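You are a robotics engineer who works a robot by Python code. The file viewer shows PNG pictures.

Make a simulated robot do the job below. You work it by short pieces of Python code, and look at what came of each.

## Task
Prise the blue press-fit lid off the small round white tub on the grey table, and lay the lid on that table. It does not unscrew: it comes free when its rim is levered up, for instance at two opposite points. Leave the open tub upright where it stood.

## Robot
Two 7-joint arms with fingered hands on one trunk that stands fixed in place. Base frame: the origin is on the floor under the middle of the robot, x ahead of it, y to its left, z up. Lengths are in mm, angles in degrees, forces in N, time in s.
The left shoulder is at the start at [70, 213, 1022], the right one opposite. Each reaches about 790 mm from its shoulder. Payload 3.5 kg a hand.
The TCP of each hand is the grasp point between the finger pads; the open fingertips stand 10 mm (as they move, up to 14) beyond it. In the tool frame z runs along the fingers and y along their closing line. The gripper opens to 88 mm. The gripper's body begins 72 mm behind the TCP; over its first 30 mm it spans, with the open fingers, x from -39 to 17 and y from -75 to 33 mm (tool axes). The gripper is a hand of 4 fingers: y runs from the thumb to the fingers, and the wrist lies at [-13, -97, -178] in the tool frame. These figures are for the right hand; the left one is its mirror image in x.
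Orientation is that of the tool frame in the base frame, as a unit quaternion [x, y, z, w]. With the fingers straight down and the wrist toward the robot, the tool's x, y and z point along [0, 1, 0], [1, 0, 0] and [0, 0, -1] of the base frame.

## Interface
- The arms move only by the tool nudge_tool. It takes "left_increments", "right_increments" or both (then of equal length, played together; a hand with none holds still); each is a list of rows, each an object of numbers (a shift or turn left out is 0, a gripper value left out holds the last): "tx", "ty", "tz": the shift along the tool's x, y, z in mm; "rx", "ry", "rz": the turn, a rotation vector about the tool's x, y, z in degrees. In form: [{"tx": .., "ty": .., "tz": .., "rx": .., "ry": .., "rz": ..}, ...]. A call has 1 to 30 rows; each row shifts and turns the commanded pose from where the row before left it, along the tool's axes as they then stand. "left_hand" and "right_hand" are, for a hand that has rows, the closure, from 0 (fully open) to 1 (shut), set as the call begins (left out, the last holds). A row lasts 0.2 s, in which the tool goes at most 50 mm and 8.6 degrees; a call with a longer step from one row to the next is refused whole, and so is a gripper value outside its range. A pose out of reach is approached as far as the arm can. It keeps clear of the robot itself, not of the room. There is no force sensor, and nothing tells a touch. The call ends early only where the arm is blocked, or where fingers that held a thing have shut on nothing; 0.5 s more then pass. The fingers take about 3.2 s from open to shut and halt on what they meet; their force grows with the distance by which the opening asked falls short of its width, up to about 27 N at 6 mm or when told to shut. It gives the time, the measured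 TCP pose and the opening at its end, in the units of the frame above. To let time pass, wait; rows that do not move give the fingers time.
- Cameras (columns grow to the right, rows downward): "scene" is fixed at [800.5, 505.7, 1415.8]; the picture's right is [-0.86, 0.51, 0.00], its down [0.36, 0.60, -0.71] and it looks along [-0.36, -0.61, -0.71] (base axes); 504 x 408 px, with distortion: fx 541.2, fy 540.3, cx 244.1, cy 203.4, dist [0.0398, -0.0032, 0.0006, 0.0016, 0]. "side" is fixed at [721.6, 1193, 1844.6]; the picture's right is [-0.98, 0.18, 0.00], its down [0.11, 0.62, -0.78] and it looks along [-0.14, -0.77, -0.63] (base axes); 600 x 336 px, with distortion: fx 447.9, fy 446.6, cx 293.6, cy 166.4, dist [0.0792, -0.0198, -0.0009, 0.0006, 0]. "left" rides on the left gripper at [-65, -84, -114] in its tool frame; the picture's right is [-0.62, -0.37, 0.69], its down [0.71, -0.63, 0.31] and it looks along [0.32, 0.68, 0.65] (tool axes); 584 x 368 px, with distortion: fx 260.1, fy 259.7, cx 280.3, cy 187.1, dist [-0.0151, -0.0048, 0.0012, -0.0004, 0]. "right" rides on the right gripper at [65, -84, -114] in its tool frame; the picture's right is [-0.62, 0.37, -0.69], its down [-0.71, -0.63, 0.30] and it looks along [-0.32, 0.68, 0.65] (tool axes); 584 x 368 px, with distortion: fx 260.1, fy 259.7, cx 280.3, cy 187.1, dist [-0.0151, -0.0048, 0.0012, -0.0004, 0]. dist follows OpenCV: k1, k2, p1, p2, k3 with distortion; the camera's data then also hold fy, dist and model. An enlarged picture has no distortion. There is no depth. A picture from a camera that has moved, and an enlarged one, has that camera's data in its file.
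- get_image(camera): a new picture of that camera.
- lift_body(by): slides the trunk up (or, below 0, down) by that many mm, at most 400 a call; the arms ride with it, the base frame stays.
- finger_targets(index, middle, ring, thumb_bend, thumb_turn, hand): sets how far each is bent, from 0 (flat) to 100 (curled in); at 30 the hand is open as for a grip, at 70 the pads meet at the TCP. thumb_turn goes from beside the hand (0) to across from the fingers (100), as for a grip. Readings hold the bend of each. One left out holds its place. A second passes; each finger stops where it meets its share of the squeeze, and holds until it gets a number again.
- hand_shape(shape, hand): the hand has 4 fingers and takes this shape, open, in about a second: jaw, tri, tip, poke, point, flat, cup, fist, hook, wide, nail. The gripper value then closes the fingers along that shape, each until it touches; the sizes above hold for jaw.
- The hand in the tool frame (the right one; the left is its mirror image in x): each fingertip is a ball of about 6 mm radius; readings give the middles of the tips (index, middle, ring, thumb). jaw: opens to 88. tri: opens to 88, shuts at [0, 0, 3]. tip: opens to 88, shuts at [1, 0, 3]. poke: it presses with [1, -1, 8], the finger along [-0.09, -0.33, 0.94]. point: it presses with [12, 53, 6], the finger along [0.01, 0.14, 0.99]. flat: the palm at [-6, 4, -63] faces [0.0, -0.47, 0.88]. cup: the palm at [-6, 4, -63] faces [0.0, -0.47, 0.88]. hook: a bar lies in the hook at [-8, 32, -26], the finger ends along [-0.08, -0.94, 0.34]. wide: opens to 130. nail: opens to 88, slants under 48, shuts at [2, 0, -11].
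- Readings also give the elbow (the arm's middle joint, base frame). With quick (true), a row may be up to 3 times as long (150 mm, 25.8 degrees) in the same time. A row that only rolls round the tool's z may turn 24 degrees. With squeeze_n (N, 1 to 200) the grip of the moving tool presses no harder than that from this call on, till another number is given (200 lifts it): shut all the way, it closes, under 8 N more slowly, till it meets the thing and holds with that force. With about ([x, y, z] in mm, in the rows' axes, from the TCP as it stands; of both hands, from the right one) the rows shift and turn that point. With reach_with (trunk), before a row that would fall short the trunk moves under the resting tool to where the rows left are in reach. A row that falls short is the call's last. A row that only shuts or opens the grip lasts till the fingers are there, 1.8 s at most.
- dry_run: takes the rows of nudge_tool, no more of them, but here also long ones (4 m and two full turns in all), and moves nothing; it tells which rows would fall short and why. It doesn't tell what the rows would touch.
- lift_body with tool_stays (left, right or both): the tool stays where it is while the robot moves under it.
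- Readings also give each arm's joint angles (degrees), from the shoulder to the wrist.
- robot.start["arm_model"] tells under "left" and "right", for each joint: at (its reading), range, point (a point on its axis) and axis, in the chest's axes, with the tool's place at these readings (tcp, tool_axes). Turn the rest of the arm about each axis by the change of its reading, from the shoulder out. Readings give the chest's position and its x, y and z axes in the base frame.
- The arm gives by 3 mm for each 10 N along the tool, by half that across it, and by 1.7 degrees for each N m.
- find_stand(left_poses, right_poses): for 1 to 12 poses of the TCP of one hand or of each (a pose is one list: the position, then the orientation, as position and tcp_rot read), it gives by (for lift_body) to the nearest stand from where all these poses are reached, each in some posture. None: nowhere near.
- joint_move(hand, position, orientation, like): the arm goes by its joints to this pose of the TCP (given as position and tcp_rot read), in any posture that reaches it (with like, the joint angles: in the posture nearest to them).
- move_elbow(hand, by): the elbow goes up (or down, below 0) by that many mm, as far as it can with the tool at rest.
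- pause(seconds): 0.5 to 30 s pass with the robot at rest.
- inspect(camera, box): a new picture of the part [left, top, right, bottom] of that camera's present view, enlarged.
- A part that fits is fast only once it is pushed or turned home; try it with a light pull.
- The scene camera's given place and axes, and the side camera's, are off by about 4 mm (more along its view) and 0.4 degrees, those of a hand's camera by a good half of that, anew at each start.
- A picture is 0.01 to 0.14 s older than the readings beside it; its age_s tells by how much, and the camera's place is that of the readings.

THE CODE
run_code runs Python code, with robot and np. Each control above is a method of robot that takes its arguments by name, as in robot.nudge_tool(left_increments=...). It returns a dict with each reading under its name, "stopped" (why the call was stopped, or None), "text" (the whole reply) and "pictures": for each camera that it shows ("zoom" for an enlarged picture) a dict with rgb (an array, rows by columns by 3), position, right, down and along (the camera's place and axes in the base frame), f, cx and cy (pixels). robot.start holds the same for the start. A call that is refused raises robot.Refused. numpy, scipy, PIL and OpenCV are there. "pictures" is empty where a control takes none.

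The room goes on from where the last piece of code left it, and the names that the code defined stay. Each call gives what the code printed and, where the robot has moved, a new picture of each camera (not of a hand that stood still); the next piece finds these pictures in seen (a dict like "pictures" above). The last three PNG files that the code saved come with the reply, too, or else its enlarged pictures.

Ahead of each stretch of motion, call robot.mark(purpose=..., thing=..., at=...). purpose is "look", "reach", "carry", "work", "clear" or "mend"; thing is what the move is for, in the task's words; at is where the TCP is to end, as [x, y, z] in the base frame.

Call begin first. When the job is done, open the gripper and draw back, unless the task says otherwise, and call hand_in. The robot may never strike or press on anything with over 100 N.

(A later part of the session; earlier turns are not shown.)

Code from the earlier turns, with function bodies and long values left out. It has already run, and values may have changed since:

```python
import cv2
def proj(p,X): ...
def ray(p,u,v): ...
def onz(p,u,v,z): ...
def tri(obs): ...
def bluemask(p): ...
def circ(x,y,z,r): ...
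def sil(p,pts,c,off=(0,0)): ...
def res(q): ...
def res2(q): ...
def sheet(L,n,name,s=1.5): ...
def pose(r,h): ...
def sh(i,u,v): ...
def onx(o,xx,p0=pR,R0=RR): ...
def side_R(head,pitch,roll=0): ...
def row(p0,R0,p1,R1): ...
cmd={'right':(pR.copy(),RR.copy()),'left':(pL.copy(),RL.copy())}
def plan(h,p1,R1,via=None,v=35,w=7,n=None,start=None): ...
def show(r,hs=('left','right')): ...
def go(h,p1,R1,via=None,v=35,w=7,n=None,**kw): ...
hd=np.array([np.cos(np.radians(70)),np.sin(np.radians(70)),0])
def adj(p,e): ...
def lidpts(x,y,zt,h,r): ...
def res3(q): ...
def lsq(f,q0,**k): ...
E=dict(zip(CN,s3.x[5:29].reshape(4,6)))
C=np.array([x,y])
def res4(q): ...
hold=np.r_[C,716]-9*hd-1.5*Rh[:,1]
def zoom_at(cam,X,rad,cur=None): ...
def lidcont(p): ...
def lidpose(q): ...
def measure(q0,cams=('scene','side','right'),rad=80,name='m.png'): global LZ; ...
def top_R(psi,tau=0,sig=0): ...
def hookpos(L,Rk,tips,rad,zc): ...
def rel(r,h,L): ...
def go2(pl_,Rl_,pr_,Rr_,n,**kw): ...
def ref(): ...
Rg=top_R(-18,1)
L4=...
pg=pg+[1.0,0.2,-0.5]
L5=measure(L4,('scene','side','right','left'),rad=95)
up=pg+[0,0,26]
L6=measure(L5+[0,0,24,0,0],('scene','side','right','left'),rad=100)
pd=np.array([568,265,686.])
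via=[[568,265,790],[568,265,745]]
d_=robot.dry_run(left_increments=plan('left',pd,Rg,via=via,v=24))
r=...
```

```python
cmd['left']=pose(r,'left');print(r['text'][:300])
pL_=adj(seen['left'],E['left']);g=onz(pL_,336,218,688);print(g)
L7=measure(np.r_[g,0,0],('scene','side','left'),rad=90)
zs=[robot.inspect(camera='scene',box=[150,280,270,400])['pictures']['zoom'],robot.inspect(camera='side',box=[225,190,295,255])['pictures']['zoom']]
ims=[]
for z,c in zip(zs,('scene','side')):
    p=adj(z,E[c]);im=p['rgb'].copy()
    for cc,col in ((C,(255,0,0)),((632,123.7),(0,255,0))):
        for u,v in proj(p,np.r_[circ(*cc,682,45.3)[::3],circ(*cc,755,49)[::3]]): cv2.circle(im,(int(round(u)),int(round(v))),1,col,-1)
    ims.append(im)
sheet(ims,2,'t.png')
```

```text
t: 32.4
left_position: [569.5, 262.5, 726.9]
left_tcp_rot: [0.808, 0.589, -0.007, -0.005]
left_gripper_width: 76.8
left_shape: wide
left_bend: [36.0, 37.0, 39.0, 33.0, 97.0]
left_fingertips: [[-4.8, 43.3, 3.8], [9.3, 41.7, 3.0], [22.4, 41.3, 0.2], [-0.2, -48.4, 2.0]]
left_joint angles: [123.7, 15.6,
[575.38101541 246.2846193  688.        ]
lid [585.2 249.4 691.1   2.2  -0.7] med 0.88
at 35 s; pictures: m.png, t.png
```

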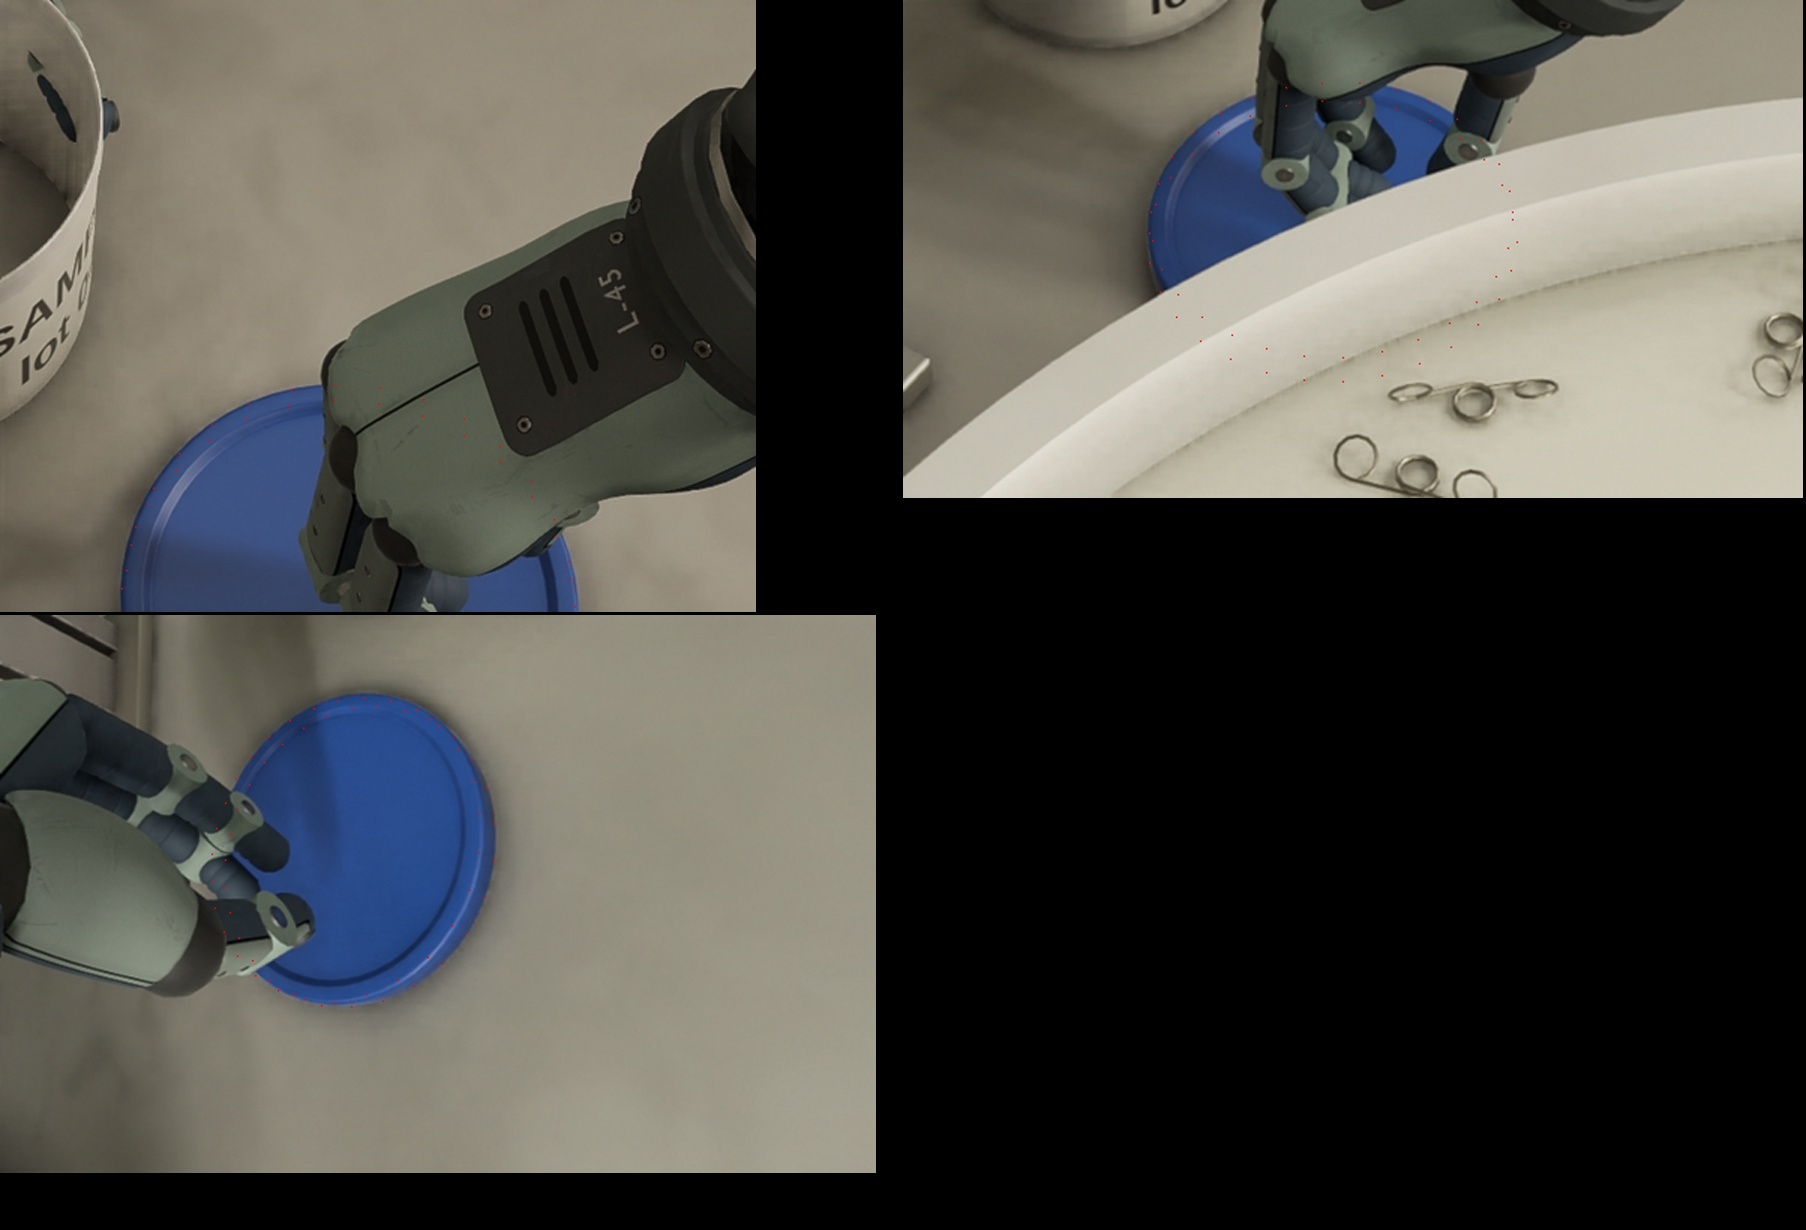

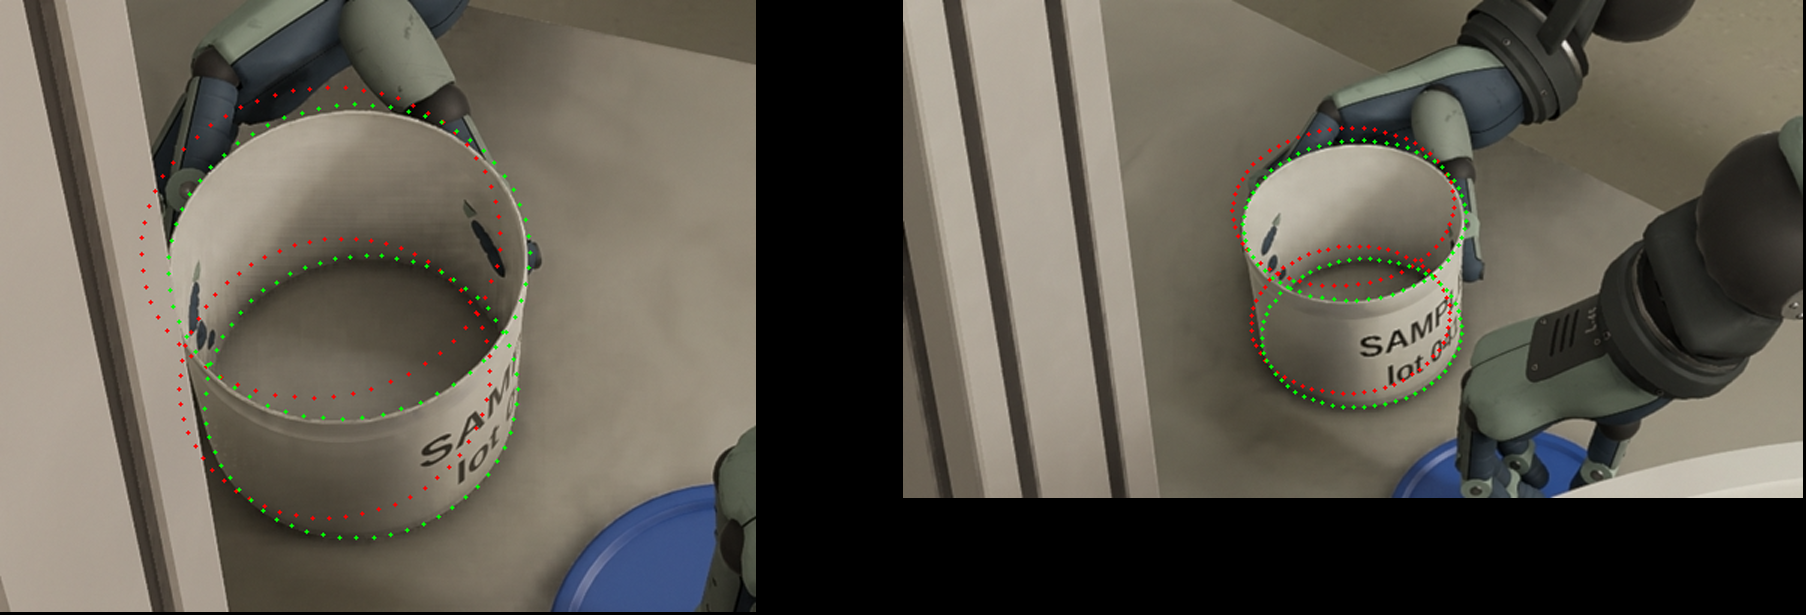

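```python
back=hold+[4.0,-9.4,0];Rh3=side_R(70,15,0.7)
robot.mark(purpose='carry',thing='white tub',at=list(back))
r=go('right',back,Rh3,via=[hold+[0,0,0]],n=4)
robot.mark(purpose='clear',thing='white tub',at=list(back))
r=robot.nudge_tool(right_increments=[{}],right_hand=0.0);show(r);rel(r,'right',C)
def tubcheck():
    zs=[robot.inspect(camera='scene',box=[150,280,270,400])['pictures']['zoom'],robot.inspect(camera='side',box=[225,190,295,255])['pictures']['zoom']]
    ims=[]
    for z,c in zip(zs,('scene','side')):
        p=adj(z,E[c]);im=p['rgb'].copy()
        for u,v in proj(p,np.r_[circ(*C,682,45.3)[::3],circ(*C,754,49)[::3]]): cv2.circle(im,(int(round(u)),int(round(v))),1,(255,0,0),-1)
        ims.append(im)
    sheet(ims,2,'t.png')
tubcheck()
```

```text
t 36.1 stopped None
left [569.5 262.4 727.1] err [ 0.  -0.1  0.2] [0. 0. 0.] w 0.0 [70.0, 71.0, 71.0, 70.0, 100.0] [[-5.3, 3.0, 3.9], [9.4, 1.7, 3.0], [23.3, 2.5, -0.3], [0.8, -5.3, 3.3]] [123.7, 15.6, -6.0, 96.3, -16.6, 4.3, -31.8] [323.3, 294.9, 1155.3]
right [636.2  96.7 718. ] err [ 0.9 -0.4  2. ] [ 0.2 -0.7 -0.1] w 78.3 [35.0, 37.0, 39.0, 30.0, 98.0] [[4.6, 43.4, 3.9], [-10.0, 42.0, 4.2], [-22.3, 39.7, 1.2], [0.6, -53.4, 0.2]] [81.3, 0.8, 34.9, 64.2, -29.5, 37.4, 16.7] [357.6, -200.6, 955.1]
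t 38.1 stopped None
left [569.5 262.4 727. ] err [ 0.  -0.1  0.1] [0. 0. 0.] w 0.0 [70.0, 71.0, 71.0, 70.0, 100.0] [[-5.3, 3.0, 3.9], [9.4, 1.7, 3.0], [23.3, 2.5, -0.3], [0.0, -5.2, 2.5]] [123.7, 15.6, -6.0, 96.3, -16.6, 4.3, -31.8] [323.3, 294.9, 1155.3]
right [636.3  96.8 718.3] err [ 1.  -0.3  2.3] [ 0.2 -0.7 -0.3] w 129.5 [13.0, 15.0, 12.0, 0.0, 100.0] [[4.5, 71.0, -12.3], [-9.8, 71.4, -11.1], [-22.3, 70.5, -14.5], [0.2, -71.0, -13.3]] [81.3, 0.8, 34.9, 64.2, -29.5, 37.4, 16.7] [357.6, -200.6, 955.1]
right i rad 82.3 az -40 z 725.6
right m rad 83.5 az -41 z 711.5
right r rad 85.1 az -46 z 700.2
right t rad 70.7 az -176 z 722.0
at 38 s; pictures: scene, right, left, side, t.png
```

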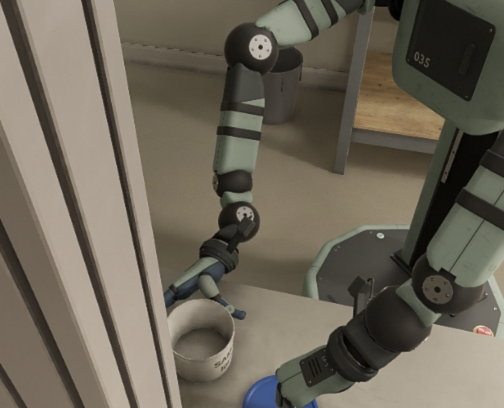

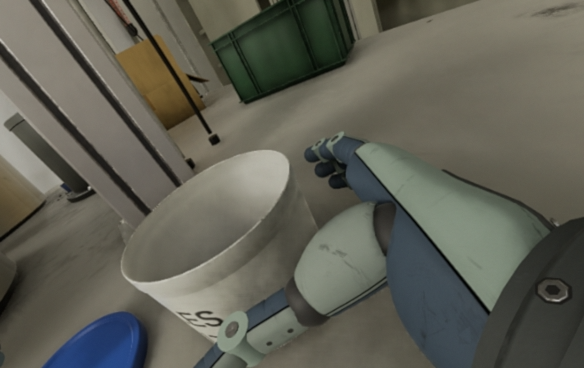

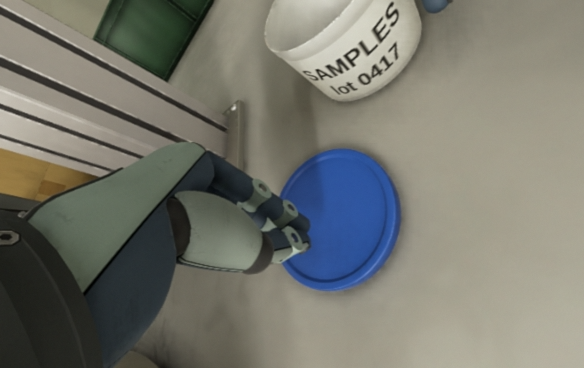

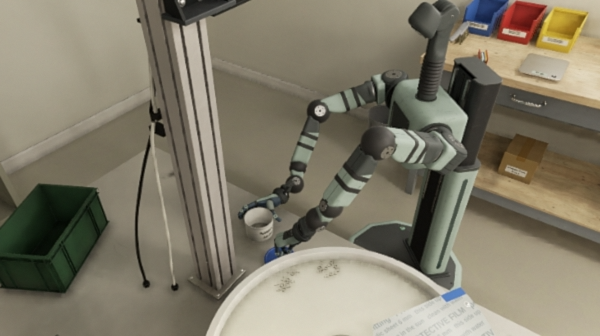

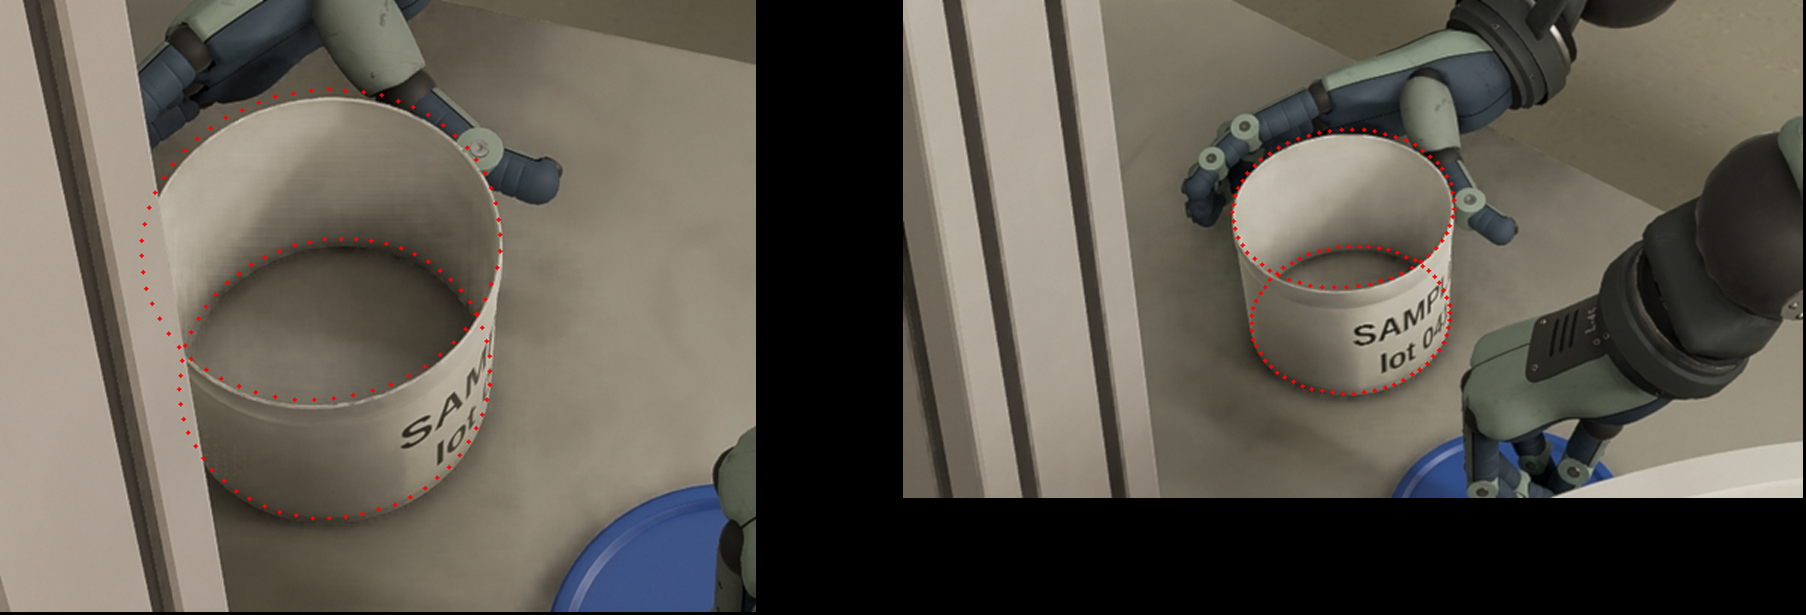

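```python
er=back-140*hd+[0,0,100];el=np.array([505,275,860.])
rr=plan('right',er,Rh3,via=[back-90*hd+[0,0,10]],n=10);rl=plan('left',el,cmd['left'][1],via=[cmd['left'][0]+[-10,0,90]],n=10)
d_=robot.dry_run(left_increments=rl,right_increments=rr);print(d_['text'])
if 'every row' in d_['text']:
    robot.mark(purpose='clear',thing='white tub and blue lid',at=list(er))
    r=robot.nudge_tool(left_increments=rl,right_increments=rr,left_hand=0.0)
    cmd['left']=(el,cmd['left'][1]);cmd['right']=(er,Rh3);show(r)
    L8=measure([585,249,690,0,0],('scene','side','left'),rad=90);tubcheck()
```

```text
every row is in reach
left fingertips at the last pose, as now bent (base frame): [[505.0, 270.0, 856.0], [508.0, 283.0, 857.0], [512.0, 297.0, 860.0], [499.0, 277.0, 858.0]]
right fingertips at the last pose, as now bent (base frame): [[650.0, -68.0, 826.0], [649.0, -71.0, 811.0], [646.0, -78.0, 800.0], [516.0, -21.0, 821.0]]
t 40.6 stopped None
left [504.2 276.1 859.2] err [-0.8  1.1 -0.8] [ 0.1 -0.1 -0. ] w 129.2 [13.0, 15.0, 12.0, 0.0, 100.0] [[-4.7, 69.9, -11.2], [9.2, 71.2, -10.9], [24.3, 70.4, -14.0], [0.0, -71.0, -12.4]] [153.0, 14.7, -14.4, 115.9, -16.0, -4.8, -33.4] [225.6, 292.2, 1263.2]
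right [586.  -33.7 819. ] err [-1.4  0.7  3. ] [ 0.2 -0.7 -0.3] w 129.5 [13.0, 15.0, 12.0, 0.0, 100.0] [[4.5, 71.0, -12.3], [-9.8, 71.4, -11.1], [-23.4, 70.9, -13.8], [0.2, -71.0, -13.3]] [105.5, 22.3, 21.6, 102.9, -45.8, 39.5, 4.6] [344.7, -315.0, 1073.7]
lid [ 5.853e+02  2.498e+02  6.900e+02 -2.000e-01 -5.000e-01] med 0.52
at 41 s; pictures: scene, right, left, side, m.png, t.png
```

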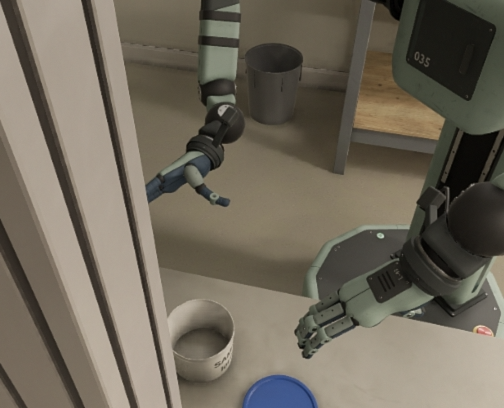

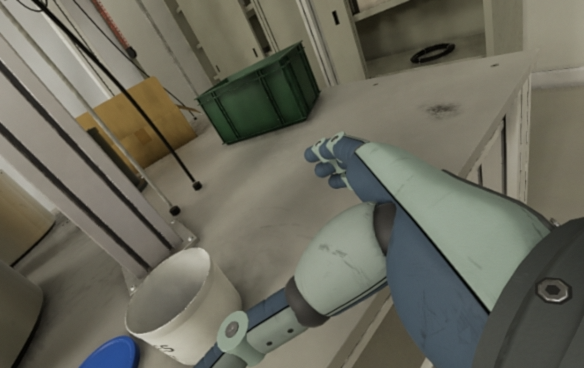

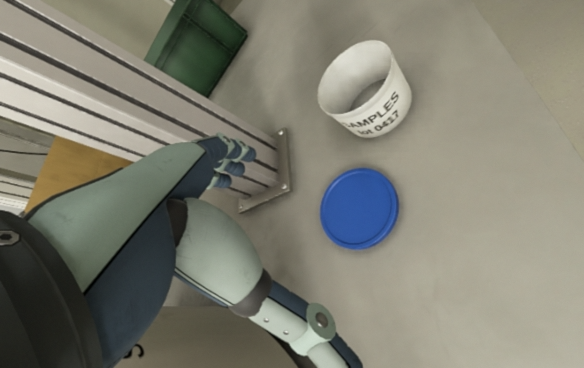

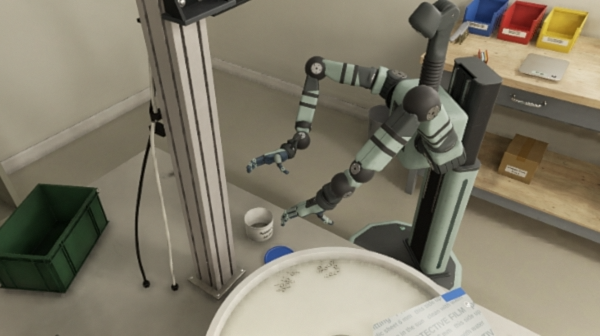

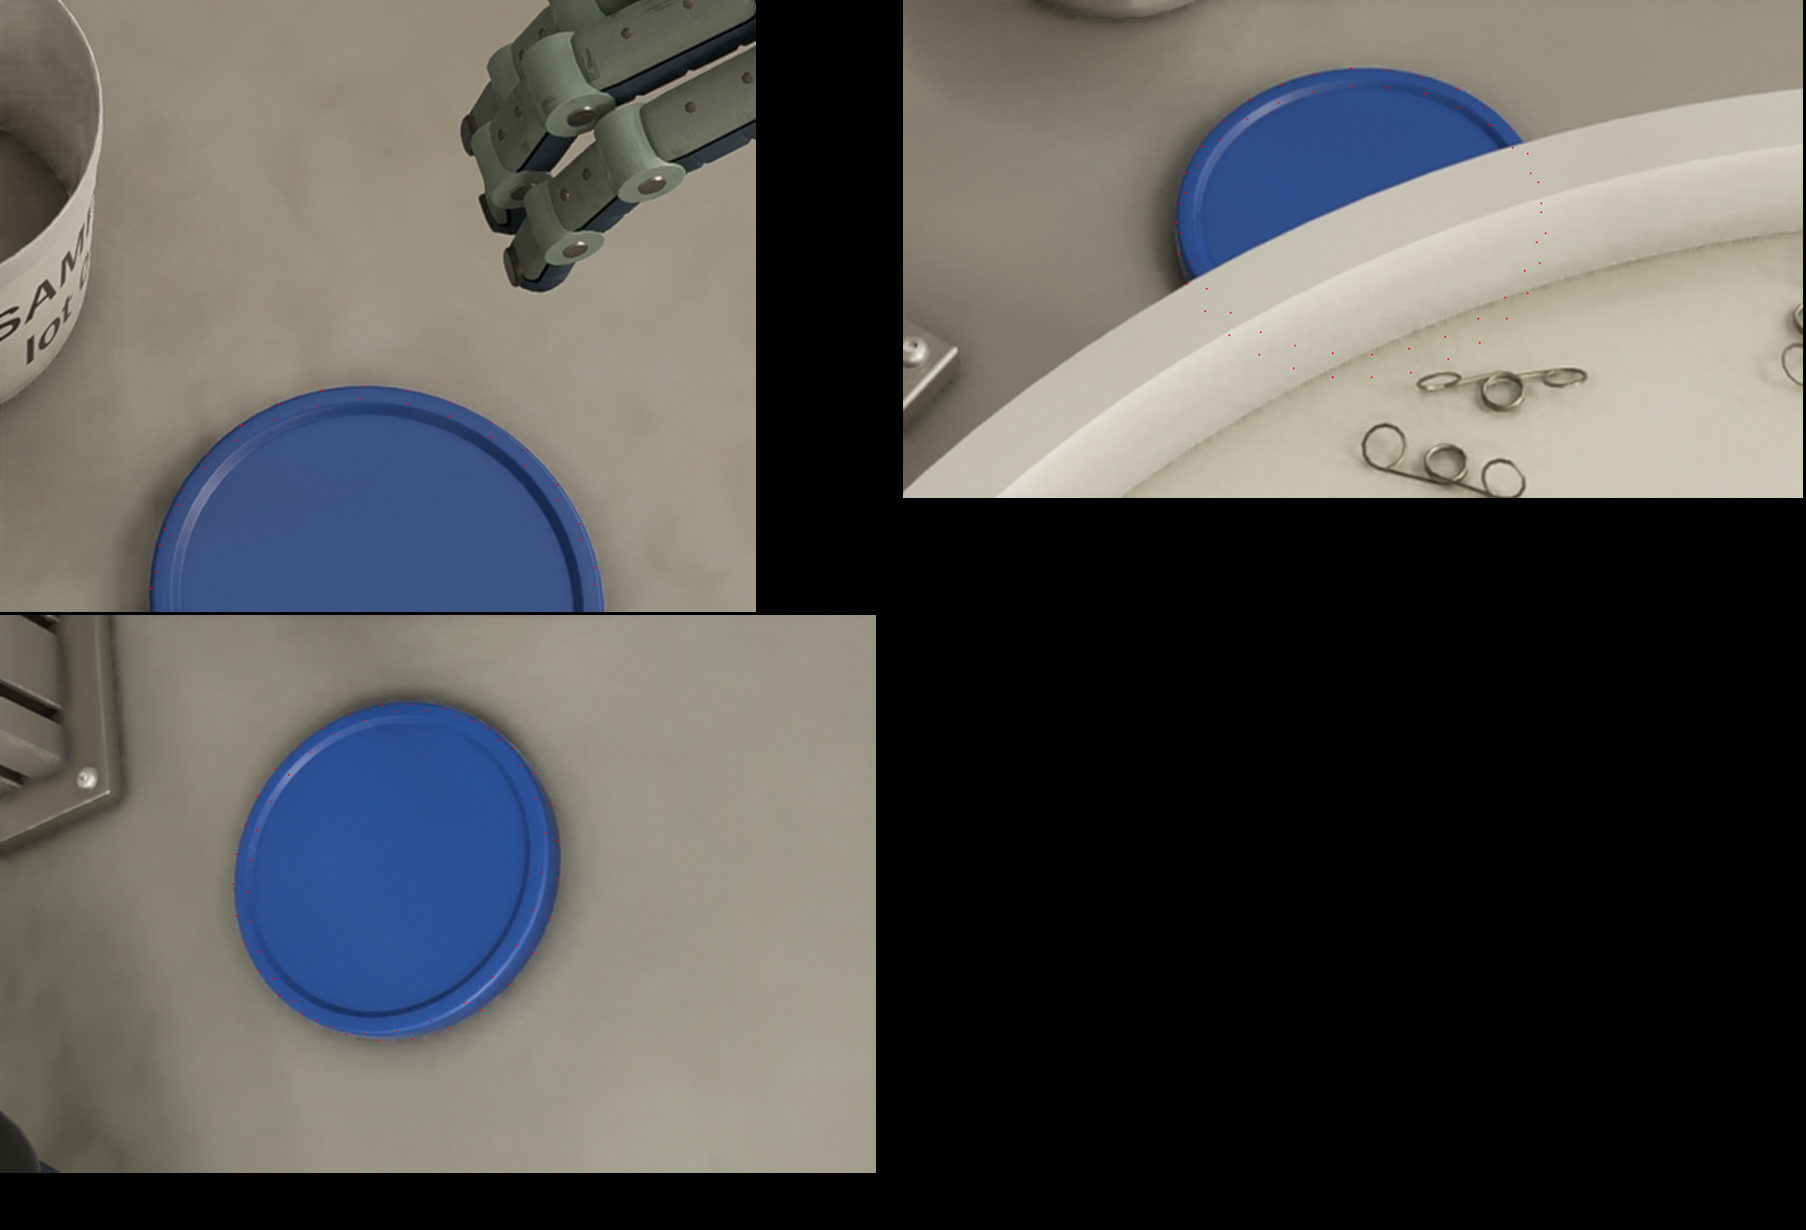

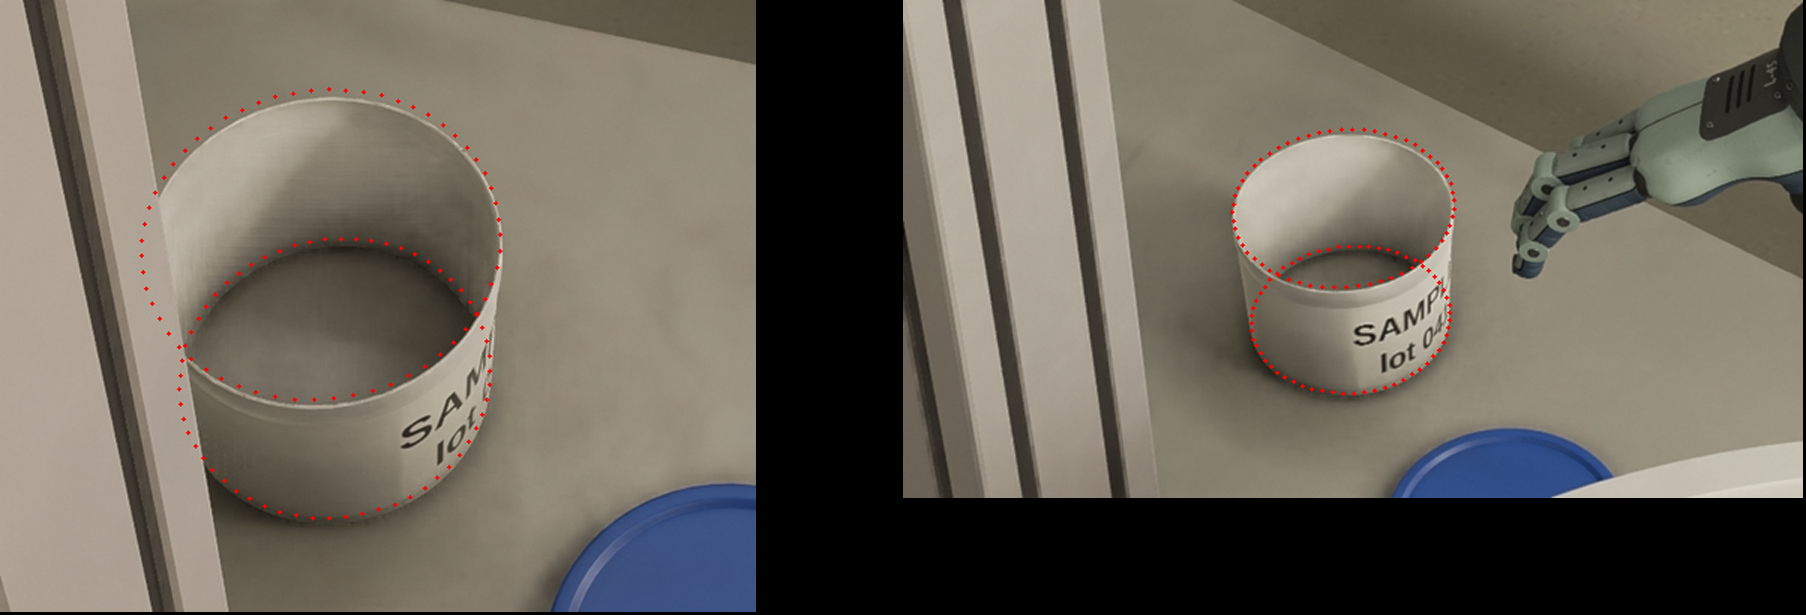

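Request:
hand_in()

```text
Handed in.
```

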